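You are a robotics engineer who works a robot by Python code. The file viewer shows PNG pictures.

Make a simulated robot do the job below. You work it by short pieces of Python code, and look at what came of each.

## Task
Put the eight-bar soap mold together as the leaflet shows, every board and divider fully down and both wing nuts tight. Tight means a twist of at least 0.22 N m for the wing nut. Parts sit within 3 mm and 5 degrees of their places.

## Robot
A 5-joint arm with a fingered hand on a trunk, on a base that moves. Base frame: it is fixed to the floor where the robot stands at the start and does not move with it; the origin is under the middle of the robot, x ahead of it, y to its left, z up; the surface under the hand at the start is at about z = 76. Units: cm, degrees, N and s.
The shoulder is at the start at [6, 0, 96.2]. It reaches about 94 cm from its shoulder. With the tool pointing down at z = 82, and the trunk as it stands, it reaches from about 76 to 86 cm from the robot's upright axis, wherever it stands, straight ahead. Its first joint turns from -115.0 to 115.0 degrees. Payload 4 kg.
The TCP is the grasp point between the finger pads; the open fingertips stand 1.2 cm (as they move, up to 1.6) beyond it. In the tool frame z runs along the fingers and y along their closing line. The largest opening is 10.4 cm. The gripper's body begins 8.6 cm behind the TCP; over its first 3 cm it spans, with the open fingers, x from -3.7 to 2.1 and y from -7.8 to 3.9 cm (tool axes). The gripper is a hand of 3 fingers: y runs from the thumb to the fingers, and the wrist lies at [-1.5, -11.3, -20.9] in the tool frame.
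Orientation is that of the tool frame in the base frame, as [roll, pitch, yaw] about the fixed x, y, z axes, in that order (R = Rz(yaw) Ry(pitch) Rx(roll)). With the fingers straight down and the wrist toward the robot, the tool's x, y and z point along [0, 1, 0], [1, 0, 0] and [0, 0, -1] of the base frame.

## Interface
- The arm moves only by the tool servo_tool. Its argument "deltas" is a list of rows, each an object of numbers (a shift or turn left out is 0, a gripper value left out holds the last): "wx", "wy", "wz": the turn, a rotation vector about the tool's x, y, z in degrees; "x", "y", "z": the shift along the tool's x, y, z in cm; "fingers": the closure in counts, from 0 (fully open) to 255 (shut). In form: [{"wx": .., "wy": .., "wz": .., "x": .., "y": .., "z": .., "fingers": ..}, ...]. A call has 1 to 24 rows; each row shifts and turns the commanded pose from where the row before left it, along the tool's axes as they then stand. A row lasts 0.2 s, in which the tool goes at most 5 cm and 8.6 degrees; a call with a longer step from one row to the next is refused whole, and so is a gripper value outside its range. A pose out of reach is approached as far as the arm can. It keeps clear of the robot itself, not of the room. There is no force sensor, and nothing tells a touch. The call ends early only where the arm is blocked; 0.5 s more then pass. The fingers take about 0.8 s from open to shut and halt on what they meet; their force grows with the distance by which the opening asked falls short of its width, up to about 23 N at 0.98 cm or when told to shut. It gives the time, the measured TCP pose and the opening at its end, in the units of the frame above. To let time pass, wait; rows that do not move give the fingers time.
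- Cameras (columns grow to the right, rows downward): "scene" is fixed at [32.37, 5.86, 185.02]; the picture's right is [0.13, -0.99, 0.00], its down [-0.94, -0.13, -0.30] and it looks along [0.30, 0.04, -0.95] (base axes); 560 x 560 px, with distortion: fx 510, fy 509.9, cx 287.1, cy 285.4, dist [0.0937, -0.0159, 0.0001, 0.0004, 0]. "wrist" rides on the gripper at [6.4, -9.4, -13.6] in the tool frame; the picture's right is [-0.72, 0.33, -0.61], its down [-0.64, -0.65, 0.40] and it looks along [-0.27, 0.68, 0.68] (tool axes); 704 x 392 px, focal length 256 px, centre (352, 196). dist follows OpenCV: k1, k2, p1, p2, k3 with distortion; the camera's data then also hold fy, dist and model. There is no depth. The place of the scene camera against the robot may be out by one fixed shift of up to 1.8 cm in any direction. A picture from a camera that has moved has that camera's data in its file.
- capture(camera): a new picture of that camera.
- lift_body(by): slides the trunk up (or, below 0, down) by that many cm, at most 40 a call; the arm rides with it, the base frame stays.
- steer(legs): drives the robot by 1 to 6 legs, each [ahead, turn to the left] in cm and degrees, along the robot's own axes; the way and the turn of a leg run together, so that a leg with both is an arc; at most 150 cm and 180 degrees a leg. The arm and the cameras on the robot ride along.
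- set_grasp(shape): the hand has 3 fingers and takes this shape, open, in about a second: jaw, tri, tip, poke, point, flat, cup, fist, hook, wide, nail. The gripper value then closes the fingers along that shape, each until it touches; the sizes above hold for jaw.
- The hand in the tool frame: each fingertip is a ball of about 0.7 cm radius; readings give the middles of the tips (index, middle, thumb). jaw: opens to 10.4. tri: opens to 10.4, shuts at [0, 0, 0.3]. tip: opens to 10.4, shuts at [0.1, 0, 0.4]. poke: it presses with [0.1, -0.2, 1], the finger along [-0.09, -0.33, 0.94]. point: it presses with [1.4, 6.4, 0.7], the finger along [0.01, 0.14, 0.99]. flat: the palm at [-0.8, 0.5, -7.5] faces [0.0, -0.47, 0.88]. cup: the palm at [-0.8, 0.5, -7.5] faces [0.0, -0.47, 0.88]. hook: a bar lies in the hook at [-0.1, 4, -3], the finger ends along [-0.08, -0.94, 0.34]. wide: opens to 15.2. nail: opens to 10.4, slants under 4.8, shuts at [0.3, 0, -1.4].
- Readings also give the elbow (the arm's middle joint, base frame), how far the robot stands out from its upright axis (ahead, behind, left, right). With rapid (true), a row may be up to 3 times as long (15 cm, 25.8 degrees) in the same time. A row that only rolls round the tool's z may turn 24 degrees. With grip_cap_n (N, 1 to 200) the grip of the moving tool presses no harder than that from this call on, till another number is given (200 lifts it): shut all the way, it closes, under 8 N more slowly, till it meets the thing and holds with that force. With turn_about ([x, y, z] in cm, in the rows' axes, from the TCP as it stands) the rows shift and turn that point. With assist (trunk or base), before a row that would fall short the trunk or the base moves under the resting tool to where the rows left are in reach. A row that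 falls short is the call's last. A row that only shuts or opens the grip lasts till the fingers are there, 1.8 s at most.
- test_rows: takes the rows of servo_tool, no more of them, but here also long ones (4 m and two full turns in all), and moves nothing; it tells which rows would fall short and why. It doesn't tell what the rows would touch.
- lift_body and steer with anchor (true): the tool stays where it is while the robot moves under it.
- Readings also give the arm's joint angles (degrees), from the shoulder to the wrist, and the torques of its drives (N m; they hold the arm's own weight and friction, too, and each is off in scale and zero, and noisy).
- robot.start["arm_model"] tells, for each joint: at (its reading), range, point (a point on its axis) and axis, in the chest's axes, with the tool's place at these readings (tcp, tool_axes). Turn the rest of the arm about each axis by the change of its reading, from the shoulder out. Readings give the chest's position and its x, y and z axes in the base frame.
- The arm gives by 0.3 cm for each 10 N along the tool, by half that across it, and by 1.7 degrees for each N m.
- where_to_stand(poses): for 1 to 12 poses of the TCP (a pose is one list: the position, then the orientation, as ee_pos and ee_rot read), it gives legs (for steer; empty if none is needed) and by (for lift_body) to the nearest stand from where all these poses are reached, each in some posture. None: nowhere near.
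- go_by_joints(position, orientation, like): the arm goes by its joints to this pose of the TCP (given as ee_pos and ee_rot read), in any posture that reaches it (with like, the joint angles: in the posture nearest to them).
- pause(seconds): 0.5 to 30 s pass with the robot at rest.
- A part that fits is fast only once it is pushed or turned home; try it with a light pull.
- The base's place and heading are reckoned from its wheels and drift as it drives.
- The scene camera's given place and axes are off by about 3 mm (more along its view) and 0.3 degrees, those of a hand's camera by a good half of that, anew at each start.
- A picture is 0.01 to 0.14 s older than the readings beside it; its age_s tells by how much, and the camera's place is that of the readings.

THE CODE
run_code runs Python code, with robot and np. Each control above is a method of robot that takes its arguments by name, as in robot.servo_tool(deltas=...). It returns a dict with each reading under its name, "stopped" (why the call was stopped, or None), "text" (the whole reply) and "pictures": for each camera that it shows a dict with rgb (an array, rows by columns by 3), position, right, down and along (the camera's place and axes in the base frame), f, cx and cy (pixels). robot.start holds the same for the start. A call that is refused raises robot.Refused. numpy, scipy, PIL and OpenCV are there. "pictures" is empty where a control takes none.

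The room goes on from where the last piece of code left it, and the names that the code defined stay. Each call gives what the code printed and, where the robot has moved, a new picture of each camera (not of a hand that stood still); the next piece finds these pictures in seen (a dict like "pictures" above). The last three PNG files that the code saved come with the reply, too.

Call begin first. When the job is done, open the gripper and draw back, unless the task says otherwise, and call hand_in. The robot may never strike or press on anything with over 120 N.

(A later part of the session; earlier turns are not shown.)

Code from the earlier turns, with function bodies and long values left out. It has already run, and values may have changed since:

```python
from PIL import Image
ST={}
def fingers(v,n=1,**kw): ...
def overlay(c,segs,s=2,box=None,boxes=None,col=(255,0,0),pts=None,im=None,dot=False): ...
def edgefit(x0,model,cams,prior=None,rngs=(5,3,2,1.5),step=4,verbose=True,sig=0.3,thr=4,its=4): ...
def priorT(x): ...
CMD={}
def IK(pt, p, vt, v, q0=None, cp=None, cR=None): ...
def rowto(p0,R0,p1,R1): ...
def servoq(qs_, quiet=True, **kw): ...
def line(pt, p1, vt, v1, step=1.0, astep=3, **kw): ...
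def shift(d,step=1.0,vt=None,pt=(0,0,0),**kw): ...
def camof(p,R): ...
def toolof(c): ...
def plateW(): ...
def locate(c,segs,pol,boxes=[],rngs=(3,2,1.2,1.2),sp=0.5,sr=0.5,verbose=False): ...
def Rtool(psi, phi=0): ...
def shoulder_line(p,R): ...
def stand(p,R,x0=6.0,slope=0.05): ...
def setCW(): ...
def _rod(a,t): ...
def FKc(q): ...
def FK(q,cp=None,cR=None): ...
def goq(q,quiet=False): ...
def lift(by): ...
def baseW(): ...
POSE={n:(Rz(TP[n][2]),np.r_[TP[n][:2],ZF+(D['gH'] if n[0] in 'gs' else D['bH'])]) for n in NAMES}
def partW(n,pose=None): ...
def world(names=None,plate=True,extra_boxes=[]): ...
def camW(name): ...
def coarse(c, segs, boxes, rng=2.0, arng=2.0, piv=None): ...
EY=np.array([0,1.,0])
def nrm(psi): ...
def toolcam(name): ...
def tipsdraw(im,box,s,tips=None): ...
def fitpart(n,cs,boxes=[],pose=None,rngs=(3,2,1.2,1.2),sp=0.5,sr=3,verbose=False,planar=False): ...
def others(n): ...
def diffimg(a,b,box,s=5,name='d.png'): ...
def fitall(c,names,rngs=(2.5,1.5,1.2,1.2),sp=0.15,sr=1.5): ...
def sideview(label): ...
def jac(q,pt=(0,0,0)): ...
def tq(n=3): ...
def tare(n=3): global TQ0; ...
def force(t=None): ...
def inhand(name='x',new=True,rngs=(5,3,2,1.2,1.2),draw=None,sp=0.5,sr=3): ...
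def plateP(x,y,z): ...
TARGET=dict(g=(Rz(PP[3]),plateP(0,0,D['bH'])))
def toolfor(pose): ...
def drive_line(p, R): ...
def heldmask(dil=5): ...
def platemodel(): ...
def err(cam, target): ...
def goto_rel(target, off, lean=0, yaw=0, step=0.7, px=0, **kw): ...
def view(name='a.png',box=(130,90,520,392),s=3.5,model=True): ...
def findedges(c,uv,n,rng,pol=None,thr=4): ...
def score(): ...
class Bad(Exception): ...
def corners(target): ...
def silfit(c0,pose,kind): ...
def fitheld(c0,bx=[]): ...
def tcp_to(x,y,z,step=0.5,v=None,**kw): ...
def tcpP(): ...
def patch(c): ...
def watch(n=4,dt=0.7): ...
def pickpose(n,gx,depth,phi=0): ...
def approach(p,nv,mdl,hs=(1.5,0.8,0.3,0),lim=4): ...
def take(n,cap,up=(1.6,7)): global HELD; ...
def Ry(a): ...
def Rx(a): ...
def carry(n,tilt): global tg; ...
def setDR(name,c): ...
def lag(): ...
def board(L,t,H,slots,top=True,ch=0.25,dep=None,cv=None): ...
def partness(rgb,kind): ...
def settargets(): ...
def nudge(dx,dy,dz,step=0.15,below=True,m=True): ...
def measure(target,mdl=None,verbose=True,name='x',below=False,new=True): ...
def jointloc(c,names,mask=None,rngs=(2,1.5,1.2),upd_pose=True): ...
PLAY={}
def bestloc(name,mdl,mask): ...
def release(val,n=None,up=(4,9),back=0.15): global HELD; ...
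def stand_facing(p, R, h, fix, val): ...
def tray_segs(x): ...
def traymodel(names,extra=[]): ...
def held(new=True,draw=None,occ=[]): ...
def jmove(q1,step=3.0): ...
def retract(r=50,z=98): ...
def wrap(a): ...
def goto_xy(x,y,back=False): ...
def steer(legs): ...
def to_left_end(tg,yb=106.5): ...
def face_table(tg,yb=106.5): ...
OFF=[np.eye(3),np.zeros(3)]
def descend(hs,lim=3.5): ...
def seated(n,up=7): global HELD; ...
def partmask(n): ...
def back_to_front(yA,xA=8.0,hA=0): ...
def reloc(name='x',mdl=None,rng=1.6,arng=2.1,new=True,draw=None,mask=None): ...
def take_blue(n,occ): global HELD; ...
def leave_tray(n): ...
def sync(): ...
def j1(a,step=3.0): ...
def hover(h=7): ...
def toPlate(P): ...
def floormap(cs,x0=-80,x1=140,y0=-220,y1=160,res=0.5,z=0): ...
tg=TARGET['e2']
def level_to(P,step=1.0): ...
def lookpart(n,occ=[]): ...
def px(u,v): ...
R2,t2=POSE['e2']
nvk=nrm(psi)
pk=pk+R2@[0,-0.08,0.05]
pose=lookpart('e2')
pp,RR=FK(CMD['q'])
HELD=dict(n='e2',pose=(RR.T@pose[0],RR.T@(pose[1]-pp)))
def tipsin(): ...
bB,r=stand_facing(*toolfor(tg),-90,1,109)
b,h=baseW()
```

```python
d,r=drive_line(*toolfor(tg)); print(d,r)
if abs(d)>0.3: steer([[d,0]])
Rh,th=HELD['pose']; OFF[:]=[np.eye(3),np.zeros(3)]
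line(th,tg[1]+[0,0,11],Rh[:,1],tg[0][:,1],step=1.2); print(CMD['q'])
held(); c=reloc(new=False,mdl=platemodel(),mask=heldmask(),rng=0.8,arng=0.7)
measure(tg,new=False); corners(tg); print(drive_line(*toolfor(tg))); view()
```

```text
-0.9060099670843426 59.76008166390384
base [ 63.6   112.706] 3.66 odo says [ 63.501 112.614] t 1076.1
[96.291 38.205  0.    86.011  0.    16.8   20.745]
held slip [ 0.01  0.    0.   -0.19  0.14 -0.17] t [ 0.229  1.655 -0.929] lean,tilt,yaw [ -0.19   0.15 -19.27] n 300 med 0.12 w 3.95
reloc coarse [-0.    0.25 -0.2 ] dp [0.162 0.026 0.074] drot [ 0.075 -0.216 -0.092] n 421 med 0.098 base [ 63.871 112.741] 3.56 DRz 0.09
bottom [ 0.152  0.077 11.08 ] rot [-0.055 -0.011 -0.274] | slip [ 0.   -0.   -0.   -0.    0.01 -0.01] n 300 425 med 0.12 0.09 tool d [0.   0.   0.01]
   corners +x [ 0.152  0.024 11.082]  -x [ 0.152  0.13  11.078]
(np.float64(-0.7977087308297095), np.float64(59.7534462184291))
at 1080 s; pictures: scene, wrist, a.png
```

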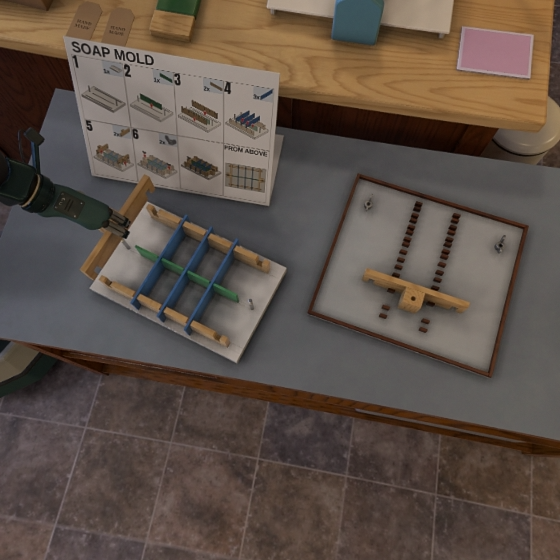

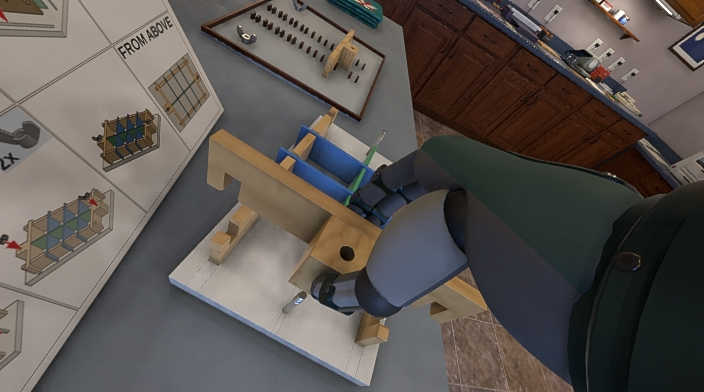

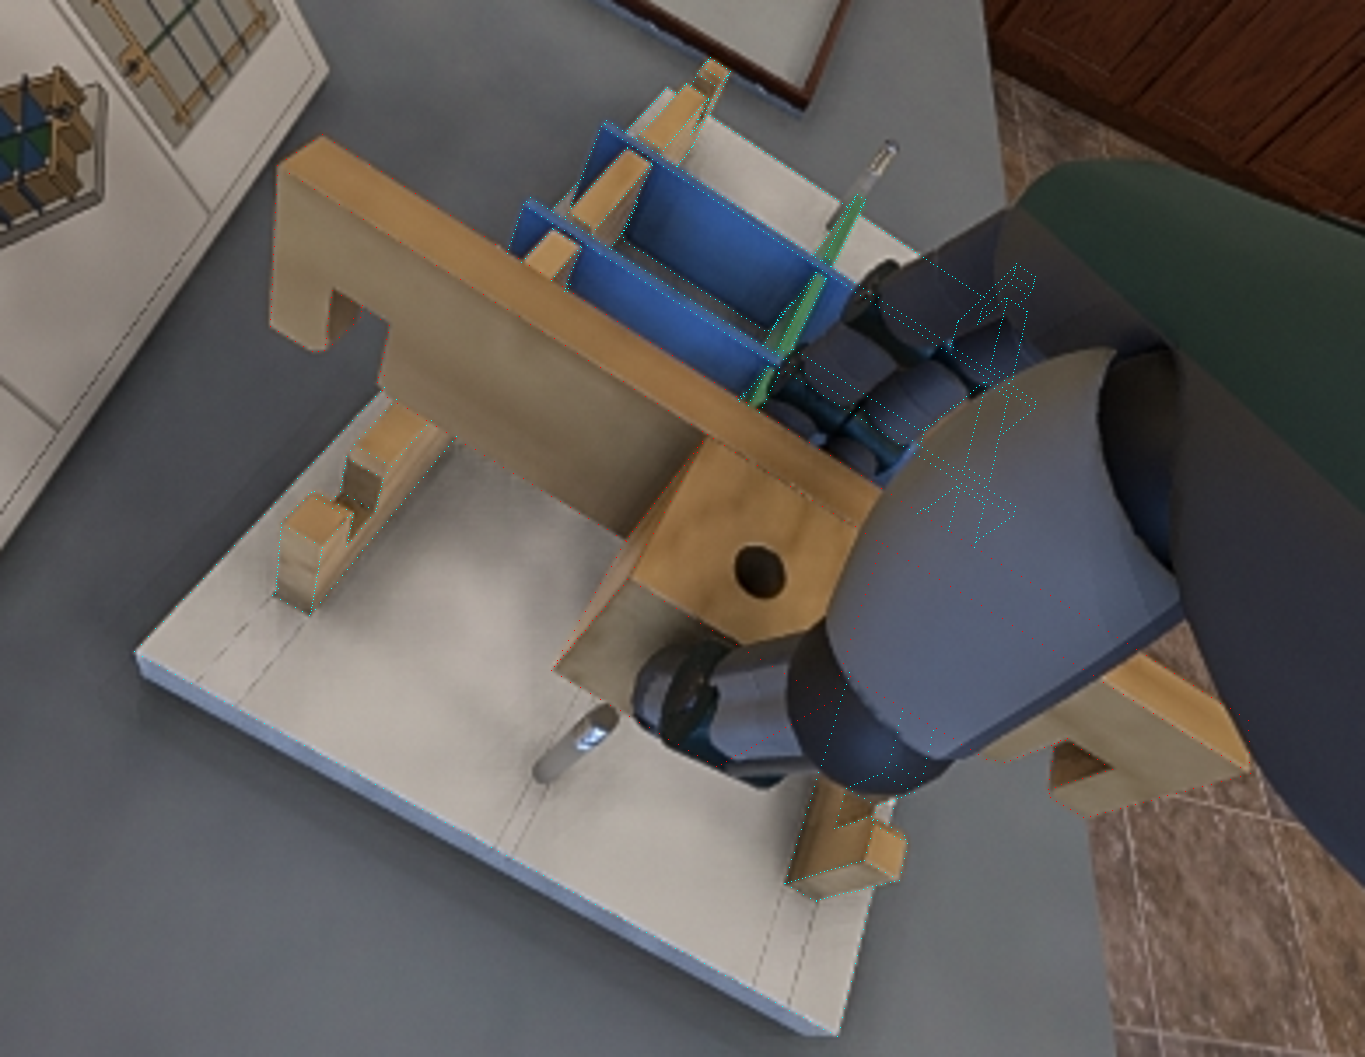

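```python
goto_rel(tg,[0,0,7.6],step=0.6); measure(tg); corners(tg); tare(2); descend((6.9,6.5,6.1,5.6),lim=3); view()
```

```text
bottom [-0.015 -0.063  7.567] rot [-0.01   0.19  -0.131] | slip [-0.   -0.   -0.    0.05 -0.04  0.03] n 287 518 med 0.14 0.11 tool d [-0.01 -0.06 -0.02]
   corners +x [-0.015 -0.089  7.53 ]  -x [-0.015 -0.038  7.604]
bottom [-0.036 -0.011  6.832] rot [0.059 0.418 0.159] | slip [ 0.   -0.   -0.    0.06  0.01 -0.01] n 290 528 med 0.15 0.10 tool d [-0.05 -0.07 -0.09]
   corners +x [-0.036  0.02   6.75 ]  -x [-0.036 -0.042  6.913]
   F [ 0.099 -0.302 -0.327]
bottom [-0.018 -0.033  6.567] rot [0.006 0.409 0.161] | slip [-0.   -0.   -0.   -0.04 -0.02  0.01] n 290 535 med 0.16 0.09 tool d [-0.06 -0.1  -0.01]
   corners +x [-0.019 -0.002  6.488]  -x [-0.018 -0.064  6.646]
   F [ 0.105 -0.232 -0.214]
bottom [0.057 0.012 6.061] rot [ 0.249 -0.374  1.159] | slip [-0.01 -0.06 -0.02  0.24 -0.76  0.99] n 296 587 med 0.10 0.09 tool d [-0.05 -0.06 -0.03]
   corners +x [0.054 0.236 6.134]  -x [ 0.059 -0.213  5.988]
   F [ 0.252 -0.361 -0.417]
bottom [ 0.102 -0.024  5.456] rot [ 0.328 -1.441 -1.21 ] | slip [ 0.02 -0.05 -0.06  0.12 -0.1  -1.12] n 282 600 med 0.09 0.10 tool d [ 0.02 -0.06 -0.1 ]
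   corners +x [ 0.096 -0.26   5.734]  -x [0.108 0.211 5.177]
   F [ 0.253 -0.505 -0.499]
at 1088 s; pictures: scene, wrist, a.png
```

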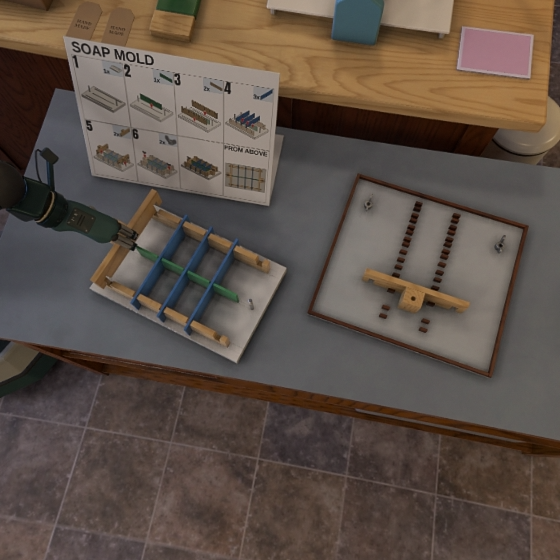

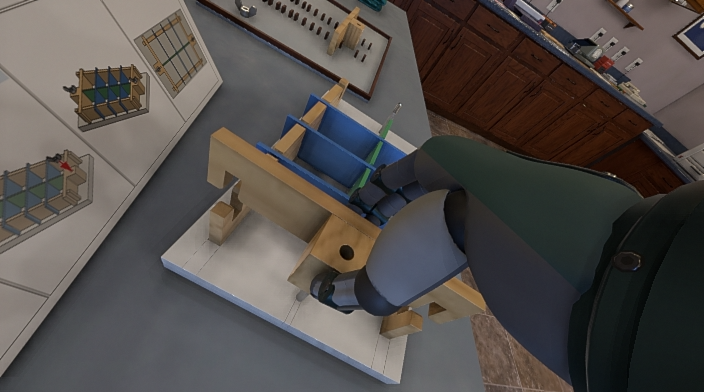

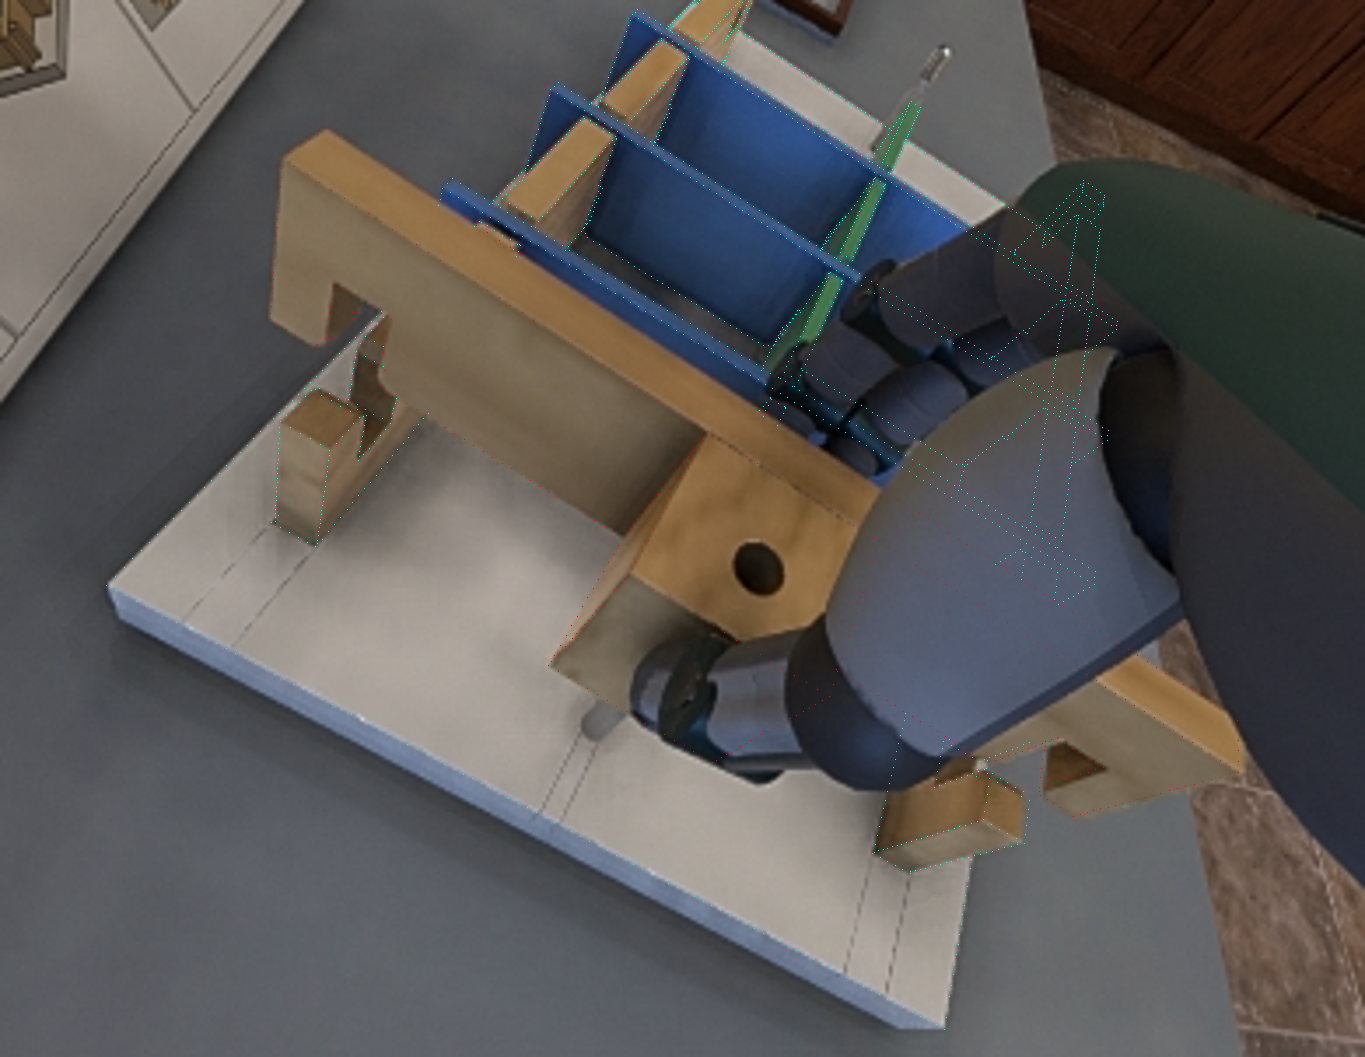

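```python
measure(tg,below=True); corners(tg); goto_rel(tg,[0.03,0,5.4],step=0.3); measure(tg,below=True); corners(tg); print(force()); view()
```

```text
bottom [0.07  0.032 5.535] rot [ 0.35  -1.018 -1.701] | slip [ 0.02  0.06  0.07  0.    0.44 -0.5 ] n 297 603 med 0.11 0.10 tool d [ 0.01 -0.06 -0.09]
   corners +x [ 0.063 -0.298  5.731]  -x [0.076 0.362 5.338]
bottom [-0.028  0.02   5.394] rot [-0.095  0.08   0.711] | slip [-0.02 -0.01  0.    0.05 -0.09  0.88] n 289 598 med 0.11 0.09 tool d [-0.04 -0.02 -0.1 ]
   corners +x [-0.029  0.158  5.378]  -x [-0.027 -0.118  5.41 ]
[ 0.066 -0.266 -0.256]
at 1090 s; pictures: scene, wrist, a.png
```

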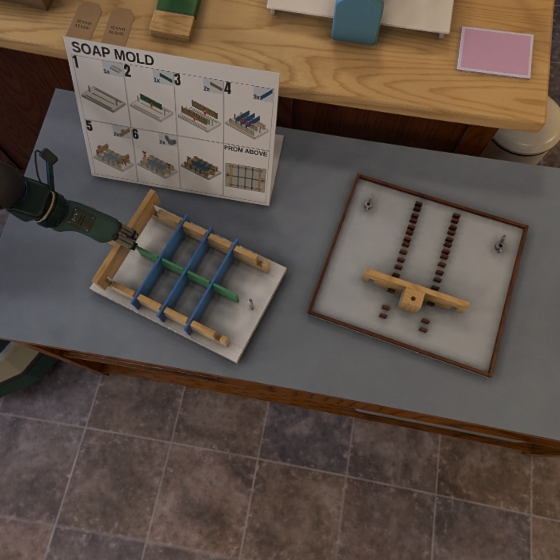

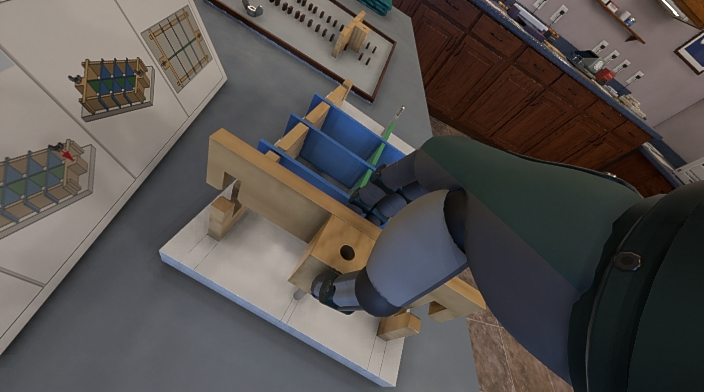

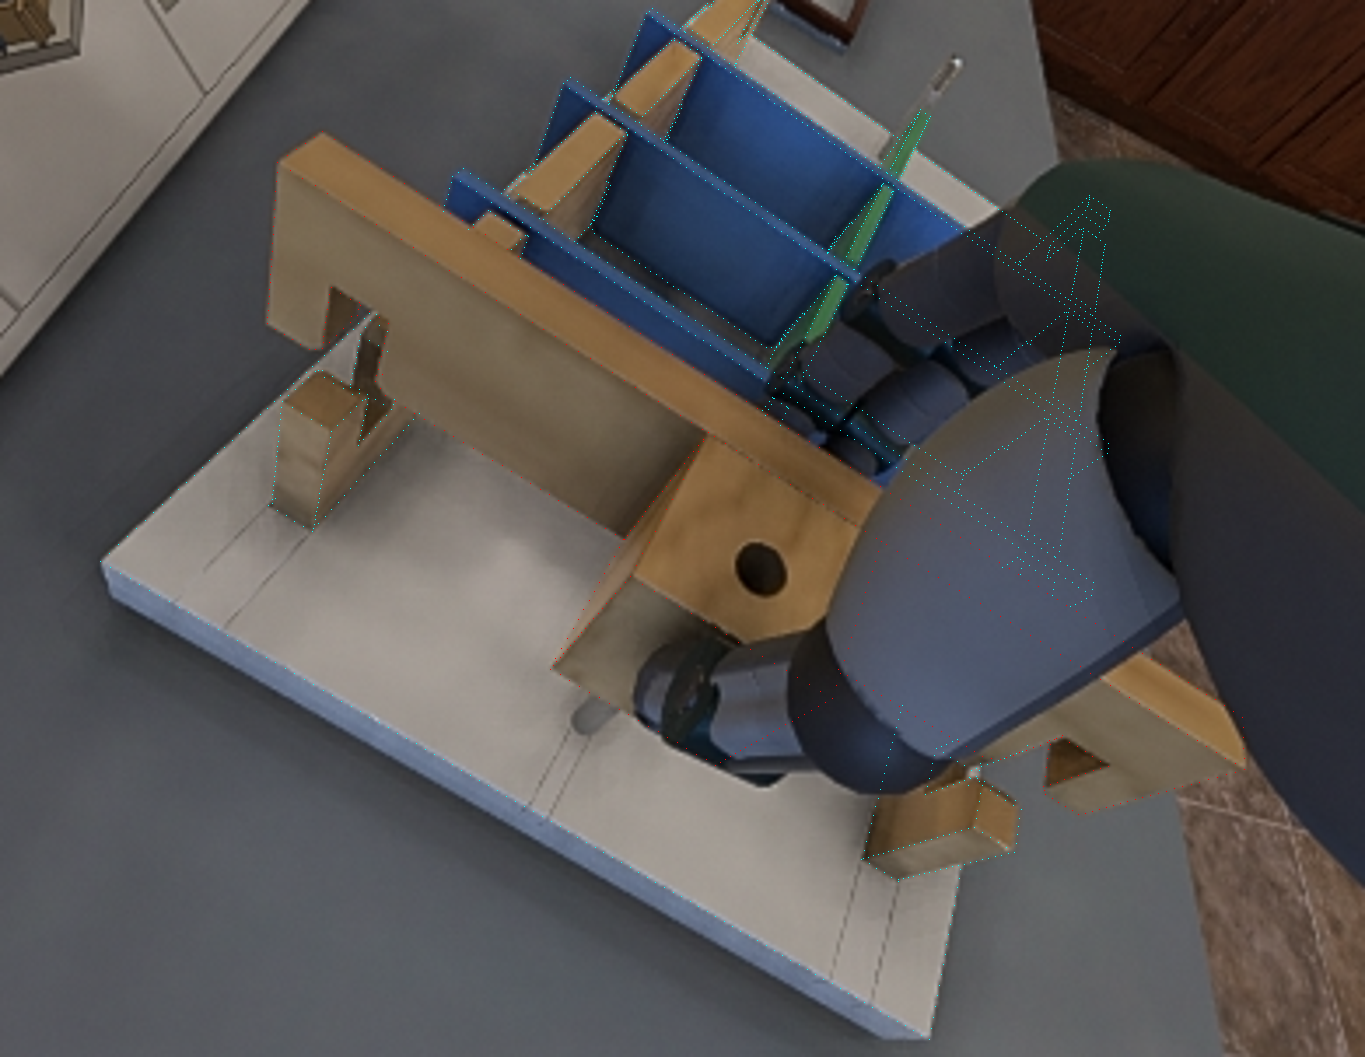

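```python
for dz in (-0.35,-0.35,-0.5,-0.7,-0.6):
    e=HELD['eb']; cs,F=nudge(np.clip(0.02-e[0],-.05,.05),np.clip(-e[1],-.05,.05),dz,step=0.25)
    if np.linalg.norm(F)>3: break
view()
```

```text
bottom [ 0.004 -0.037  5.028] rot [-0.073  0.063  0.72 ] | slip [-0.   -0.   -0.    0.01 -0.    0.  ] n 292 605 med 0.11 0.09 tool d [-0.06 -0.06 -0.12]
   corners +x [0.003 0.102 5.016]  -x [ 0.005 -0.177  5.041]
   F [ 0.081 -0.159 -0.166]
bottom [0.049 0.039 4.744] rot [-0.094  0.006  0.763] | slip [-0.   -0.   -0.   -0.02 -0.    0.01] n 291 601 med 0.11 0.09 tool d [-0.03 -0.02 -0.05]
   corners +x [0.048 0.187 4.742]  -x [ 0.05  -0.109  4.745]
   F [ 0.194 -0.332 -0.207]
bottom [ 0.03  -0.03   4.184] rot [-0.103 -0.     0.764] | slip [-0.   -0.   -0.   -0.01 -0.02  0.01] n 295 609 med 0.11 0.08 tool d [-0.02 -0.05 -0.11]
   corners +x [0.029 0.118 4.184]  -x [ 0.031 -0.178  4.184]
   F [ 0.208 -0.546 -0.57 ]
bottom [ 0.037 -0.062  3.544] rot [-0.126 -0.012  0.743] | slip [-0.    0.    0.   -0.06  0.   -0.02] n 289 614 med 0.13 0.07 tool d [-0.   -0.11 -0.05]
   corners +x [0.036 0.082 3.546]  -x [ 0.038 -0.206  3.542]
   F [ 0.183 -0.728 -0.889]
bottom [-0.017  0.032  2.918] rot [-0.152 -0.008  0.724] | slip [-0.   -0.   -0.    0.    0.01  0.  ] n 288 608 med 0.13 0.08 tool d [-0.04 -0.06 -0.08]
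   corners +x [-0.017  0.173  2.919]  -x [-0.016 -0.108  2.916]
   F [ 0.336 -0.856 -0.775]
at 1097 s; pictures: scene, wrist, a.png
```

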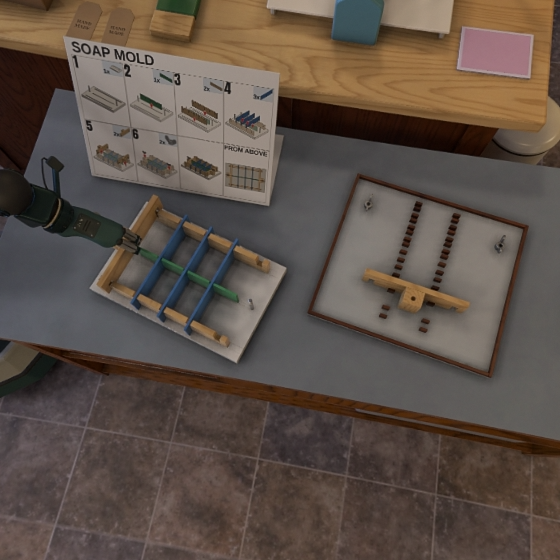

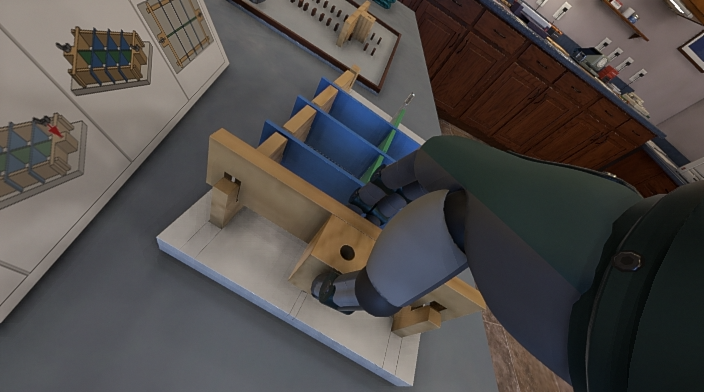

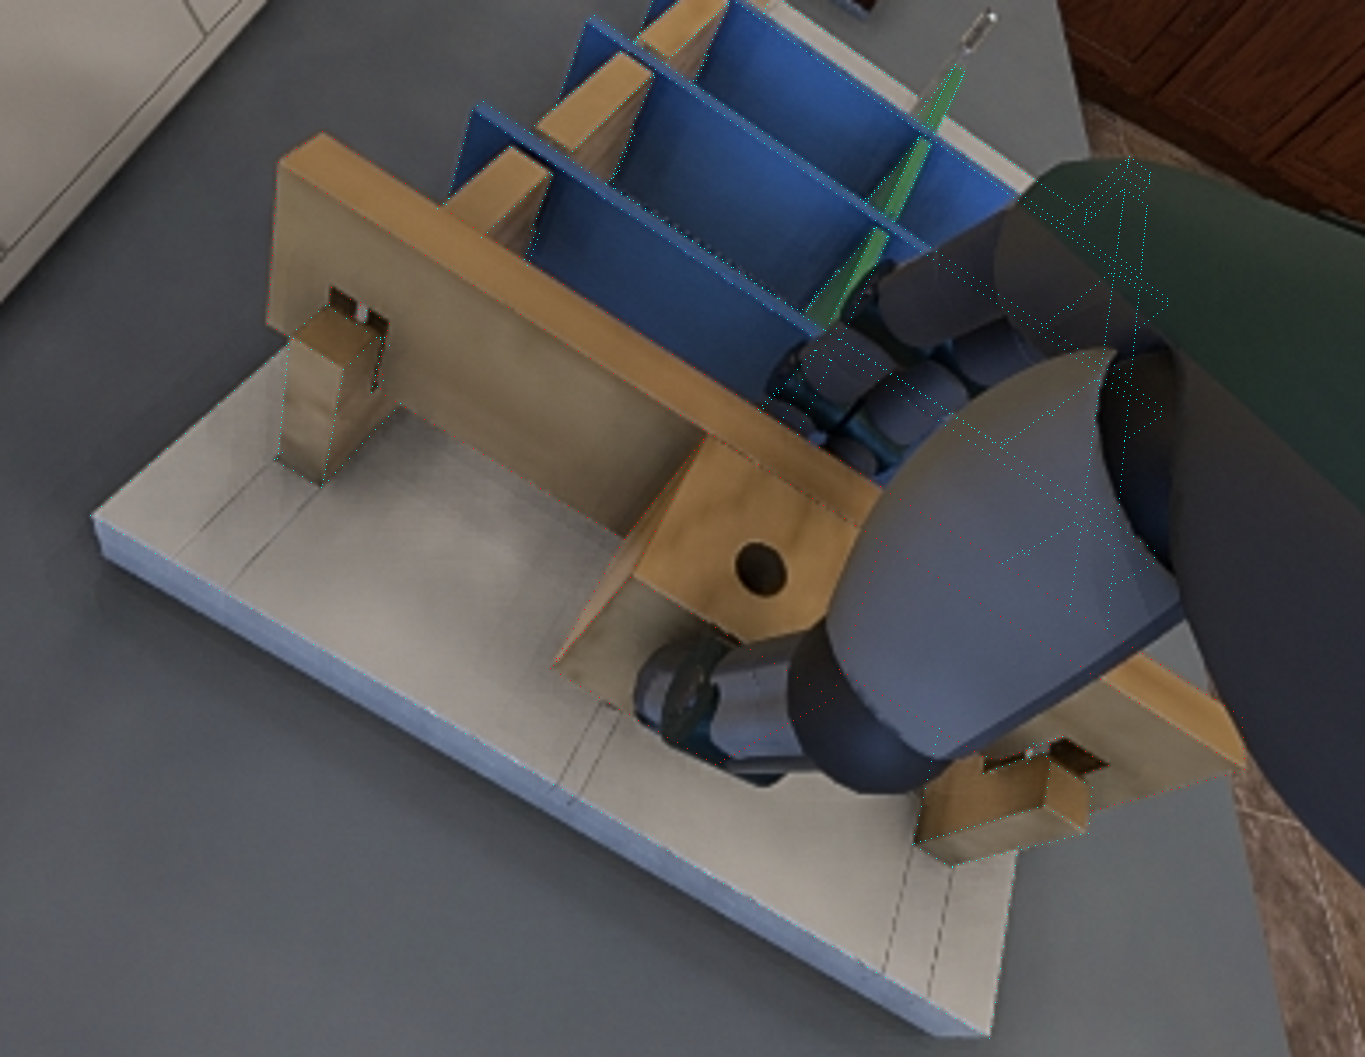

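```python
for dz in (-0.4,-0.3,-0.2,-0.15,-0.15,-0.15,-0.15):
    e=HELD['eb']; cs,F=nudge(np.clip(0.02-e[0],-.04,.04),np.clip(-e[1],-.04,.04),dz,step=0.25)
    if F[2]>1.0 or np.linalg.norm(F)>3: break
tipsin(); view()
```

```text
bottom [ 0.001 -0.009  2.52 ] rot [-0.101 -0.062  0.78 ] | slip [-0.   -0.01 -0.01  0.04 -0.04  0.04] n 281 607 med 0.12 0.08 tool d [-0.06 -0.06 -0.06]
   corners +x [-0.     0.142  2.532]  -x [ 0.002 -0.16   2.508]
   F [ 0.274 -0.799 -0.744]
bottom [0.003 0.014 2.206] rot [-0.053 -0.384  0.428] | slip [-0.01  0.01  0.    0.02 -0.32 -0.31] n 278 620 med 0.12 0.08 tool d [-0.09 -0.06 -0.08]
   corners +x [0.003 0.097 2.281]  -x [ 0.004 -0.069  2.132]
   F [ 0.377 -0.582 -0.898]
bottom [ 0.019 -0.008  2.05 ] rot [-0.053 -0.999  0.312] | slip [-0.02 -0.   -0.    0.01 -0.6  -0.11] n 276 617 med 0.10 0.09 tool d [-0.13 -0.06 -0.03]
   corners +x [0.018 0.053 2.243]  -x [ 0.021 -0.068  1.856]
   F [ 0.489 -0.761 -0.837]
bottom [ 0.08  -0.004  1.934] rot [-0.135 -1.8    0.305] | slip [-0.03 -0.    0.01 -0.08 -0.67 -0.03] n 268 621 med 0.10 0.08 tool d [-0.11 -0.06 -0.01]
   corners +x [0.075 0.056 2.283]  -x [ 0.086 -0.063  1.585]
   F [-0.595 -1.2    0.003]
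bottom [0.083 0.024 1.797] rot [-0.125 -2.603  0.199] | slip [-0.02  0.01  0.01  0.04 -0.83 -0.08] n 269 605 med 0.10 0.08 tool d [-0.11 -0.04 -0.  ]
   corners +x [0.072 0.063 2.301]  -x [ 0.095 -0.015  1.292]
   F [-0.526 -0.653  1.284]
tips on part [array([ 0.59, -0.85, -1.13]), array([-0.93, -0.89, -1.48]), array([-0.01,  4.63, -1.26])]
at 1102 s; pictures: scene, wrist, a.png
```

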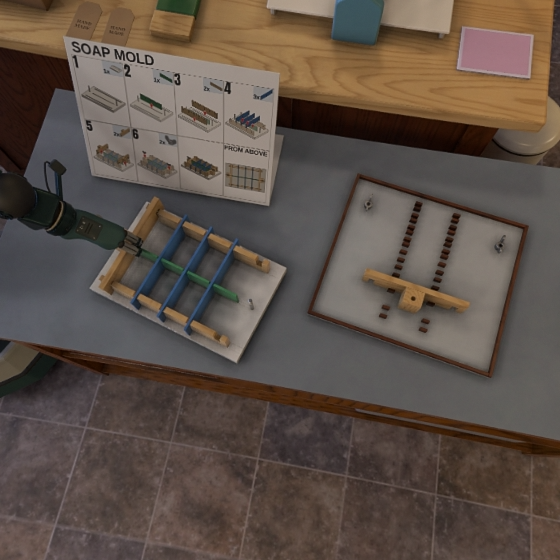

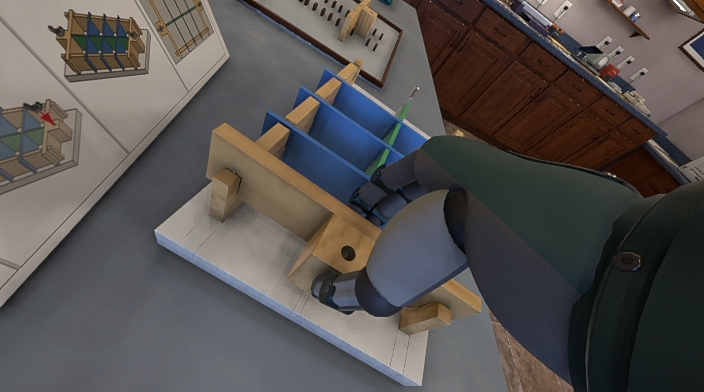

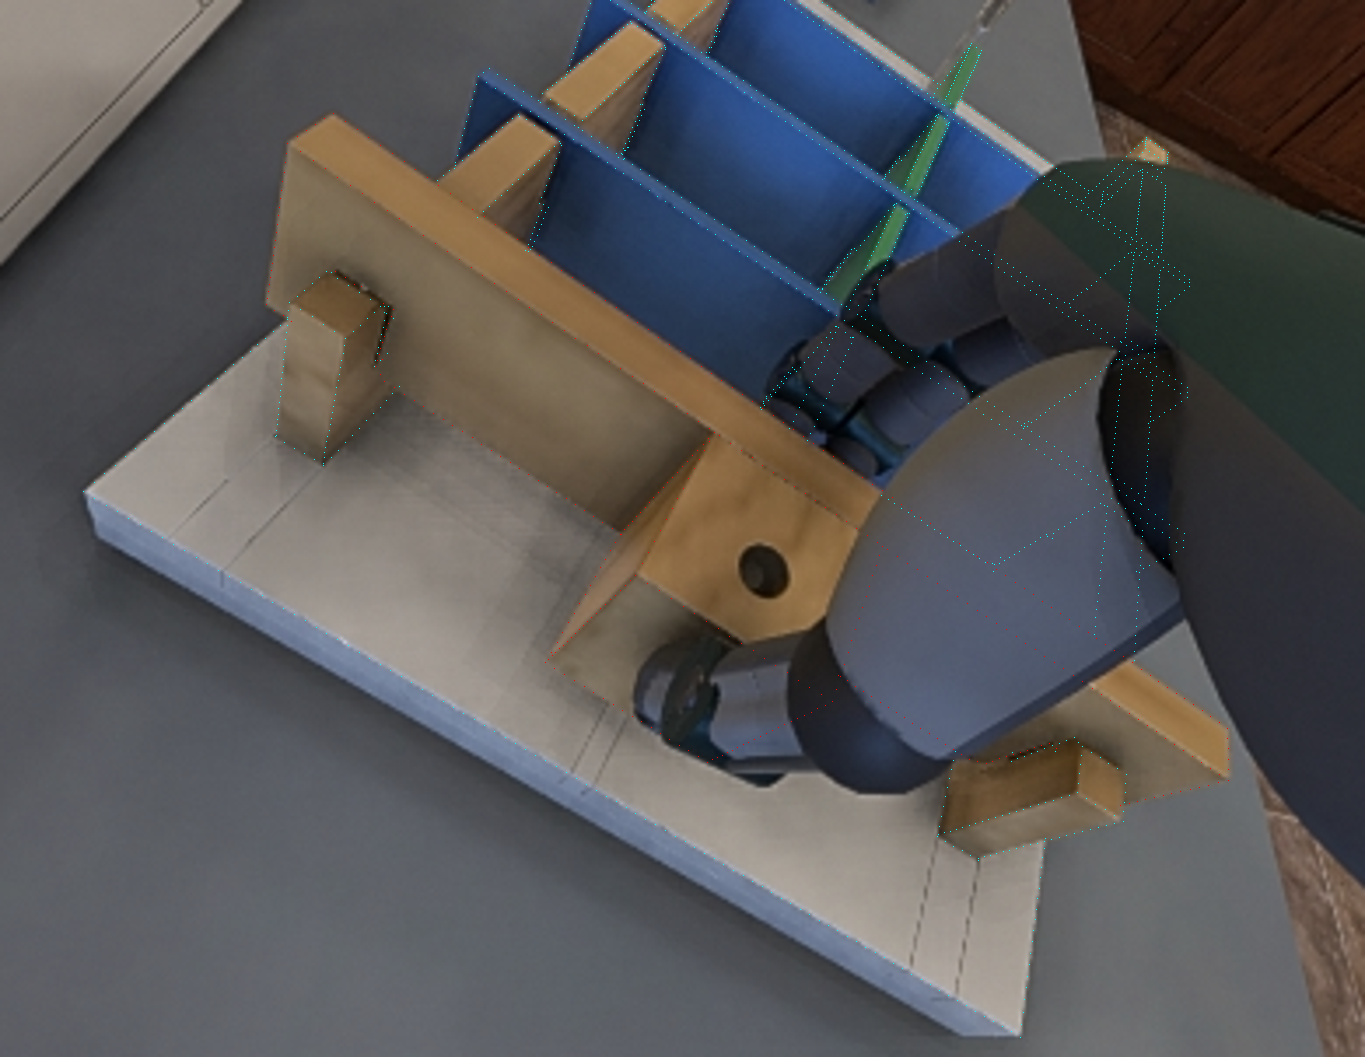

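```python
print({k:v.round(2) for k,v in PLAY.items()}); 
for n in ('s1','s2'): print(n,toPlate(POSE[n][1]),toPlate(TARGET[n][1]),toPlate(POSE[n][1]+POSE[n][0]@[0,0,-2.5]))
c=HELD['cam']; sg,b=partW('e2',HELD['W']); S,_,B=platemodel()
ims=[]
for box in ((195,150,265,220),(390,280,460,350)):
    im=overlay(c,sg,10,box=box,boxes=b+B,dot=False); overlay(c,S,10,box=box,boxes=b+B,col=(0,255,255),im=im)
    raw=Image.fromarray(np.clip(c['rgb'][box[1]:box[3],box[0]:box[2]]*1.5,0,255).astype(np.uint8)).resize((700,700),Image.BICUBIC); ims.append(np.vstack([np.array(raw),np.array(im)]))
Image.fromarray(np.hstack(ims)).save('a.png')
```

```text
{'g': array([ 0.  ,  0.01, -0.  , -0.67, -0.  , -0.  ]), 's1': array([ 0.01, -0.01, -0.  , -0.27, -0.01, -0.09]), 's2': array([ 0.  ,  0.  ,  0.  , -0.01, -0.  ,  0.01]), 'b3': array([-0.01,  0.  , -0.01, -0.33, -0.  , -0.  ]), 'b2': array([-0.01, -0.  , -0.  , -0.45, -0.  , -0.01]), 'b1': array([-0.02, -0.  ,  0.  , -0.12, -0.  , -0.01])}
s1 [ 0.009 -9.124  4.999] [ 0.    -9.142  5.   ] [ 0.01  -9.136  2.499]
s2 [0.001 9.146 5.   ] [-0.     9.142  5.   ] [0.001 9.146 2.5  ]
at 1102 s; pictures: a.png
```

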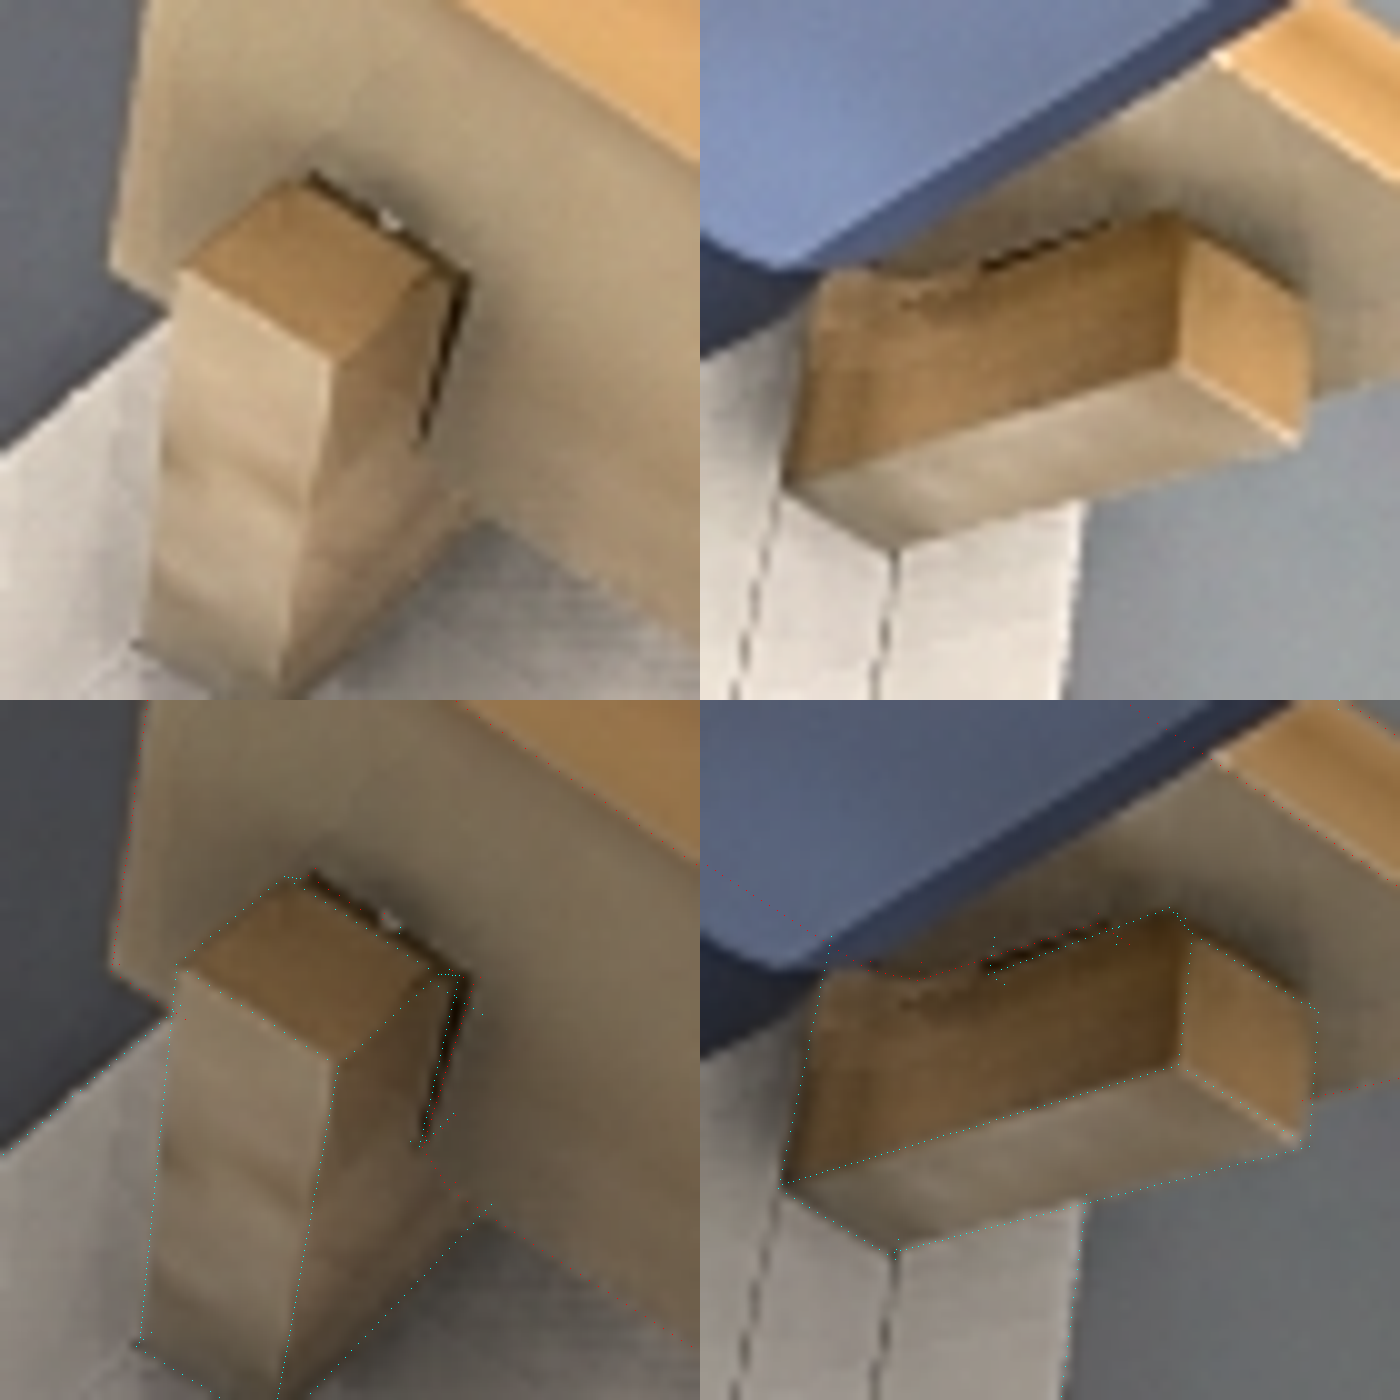

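```python
nudge(0,0,0.3); nudge(-0.13,0,0); nudge(0,0,-0.2); nudge(0,0,-0.15); view()
```

```text
bottom [0.071 0.048 2.022] rot [-0.649 -1.902  0.636] | slip [ 0.02  0.07 -0.   -0.56  0.68  0.39] n 267 617 med 0.10 0.07 tool d [-0.08 -0.04 -0.07]
   corners +x [0.065 0.173 2.39 ]  -x [ 0.078 -0.078  1.654]
   F [ 0.257 -0.953 -0.509]
bottom [0.016 0.049 2.038] rot [-0.677 -1.657  0.529] | slip [ 0.03 -0.01 -0.01  0.01  0.15 -0.07] n 281 624 med 0.10 0.08 tool d [-0.02 -0.03 -0.05]
   corners +x [0.011 0.153 2.358]  -x [ 0.021 -0.056  1.717]
   F [ 2.786 -1.113 -0.601]
bottom [0.027 0.019 1.897] rot [-0.695 -2.06   0.279] | slip [ 0.   -0.    0.02  0.08 -0.32 -0.26] n 281 622 med 0.09 0.08 tool d [-0.04 -0.06 -0.02]
   corners +x [0.02  0.075 2.296]  -x [ 0.034 -0.038  1.498]
   F [ 2.636 -1.711  1.409]
bottom [0.038 0.019 1.878] rot [-0.83  -2.248  0.233] | slip [-0.01  0.01  0.01 -0.09 -0.15 -0.05] n 277 602 med 0.11 0.07 tool d [-0.04 -0.06  0.1 ]
   corners +x [0.029 0.068 2.313]  -x [ 0.047 -0.029  1.442]
   F [ 2.484 -1.844  2.029]
at 1106 s; pictures: scene, wrist, a.png
```

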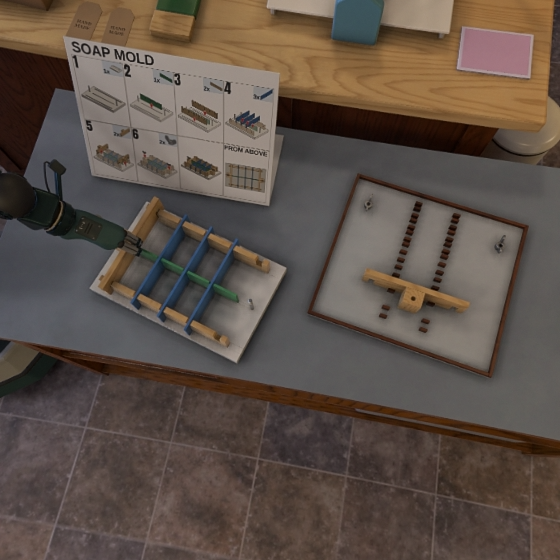

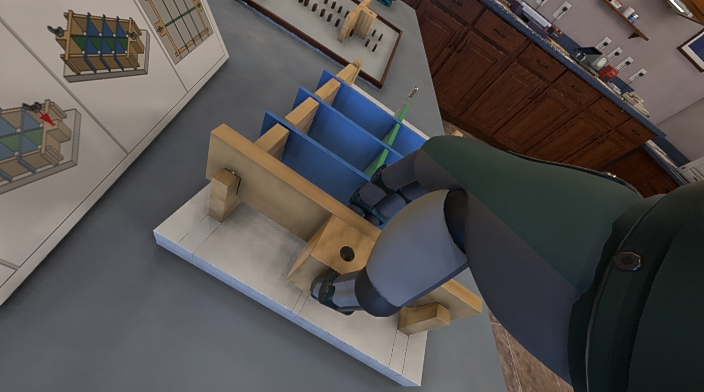

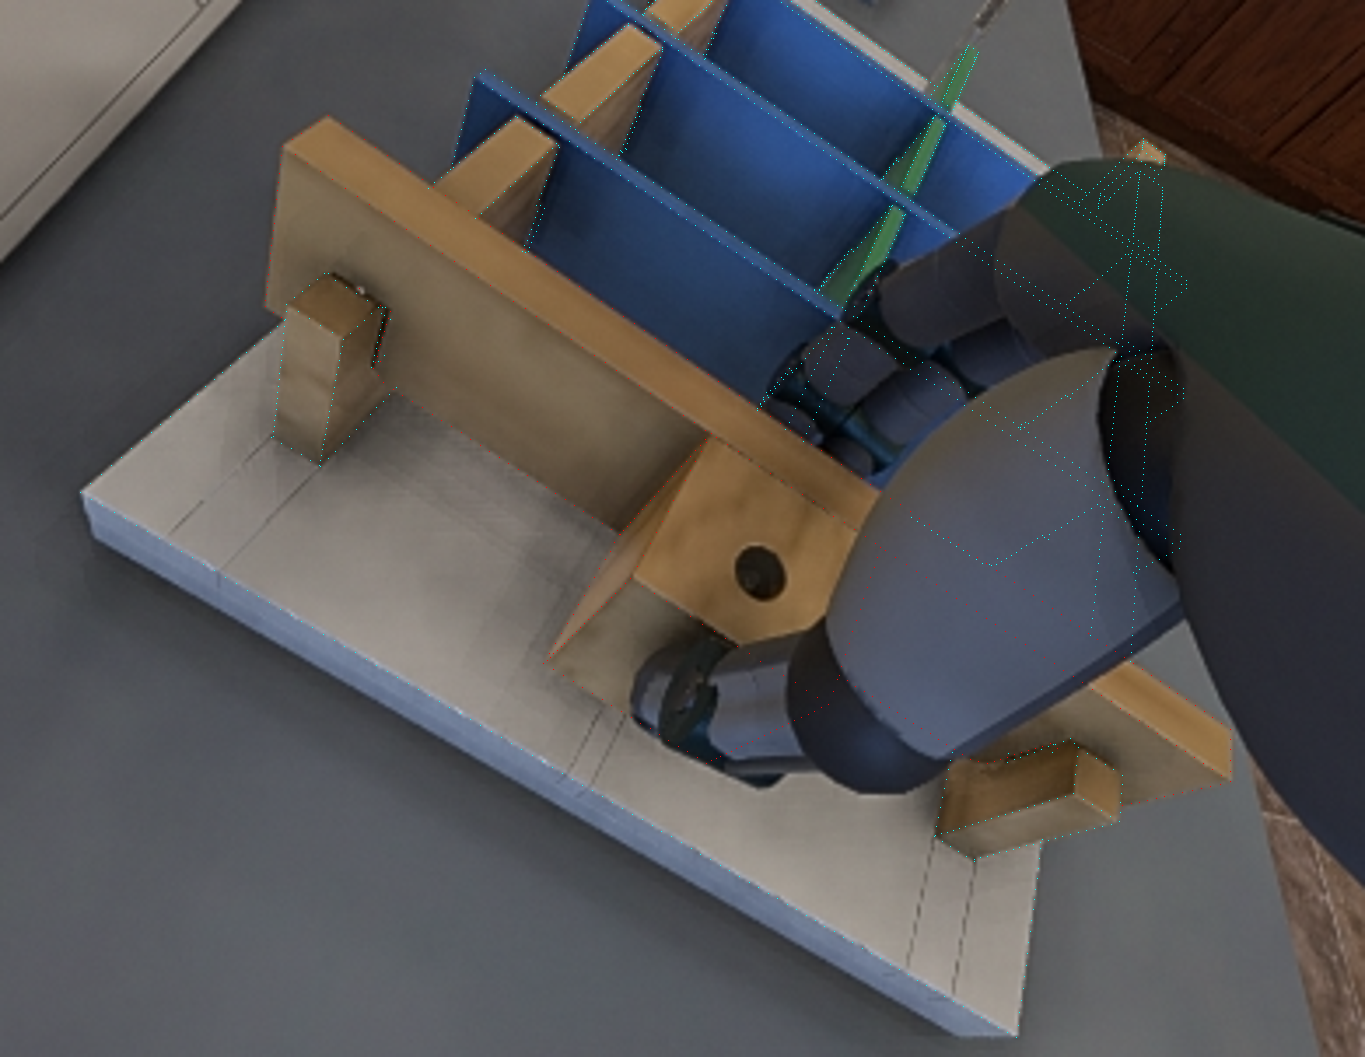

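```python
nudge(0.05,0,0.4); nudge(0.17,0,0); nudge(0,0,-0.2); nudge(0,0,-0.15); view()
```

```text
bottom [0.006 0.045 2.033] rot [-0.556 -1.587  0.406] | slip [-0.02 -0.01 -0.04  0.1   0.57  0.15] n 276 619 med 0.10 0.07 tool d [-0.05 -0.05 -0.1 ]
   corners +x [0.002 0.125 2.34 ]  -x [ 0.011 -0.035  1.725]
   F [ 1.266 -0.6   -0.926]
bottom [0.061 0.053 2.089] rot [-0.637 -1.593  0.776] | slip [-0.02 -0.    0.   -0.08  0.1   0.33] n 264 616 med 0.09 0.07 tool d [-0.15 -0.03 -0.05]
   corners +x [0.056 0.205 2.397]  -x [ 0.066 -0.099  1.781]
   F [ 0.332 -1.053 -0.524]
bottom [0.077 0.033 1.92 ] rot [-0.573 -2.207  0.455] | slip [-0.02  0.    0.    0.05 -0.63 -0.27] n 265 625 med 0.10 0.07 tool d [-0.16 -0.06 -0.02]
   corners +x [0.068 0.123 2.348]  -x [ 0.086 -0.058  1.493]
   F [-0.17  -0.88  -0.214]
bottom [0.088 0.026 1.834] rot [-0.613 -2.702  0.426] | slip [-0.02  0.    0.01 -0.02 -0.48 -0.04] n 260 604 med 0.10 0.07 tool d [-0.17 -0.06  0.03]
   corners +x [0.075 0.112 2.358]  -x [ 0.101 -0.059  1.311]
   F [-0.601 -0.683  1.063]
at 1111 s; pictures: scene, wrist, a.png
```

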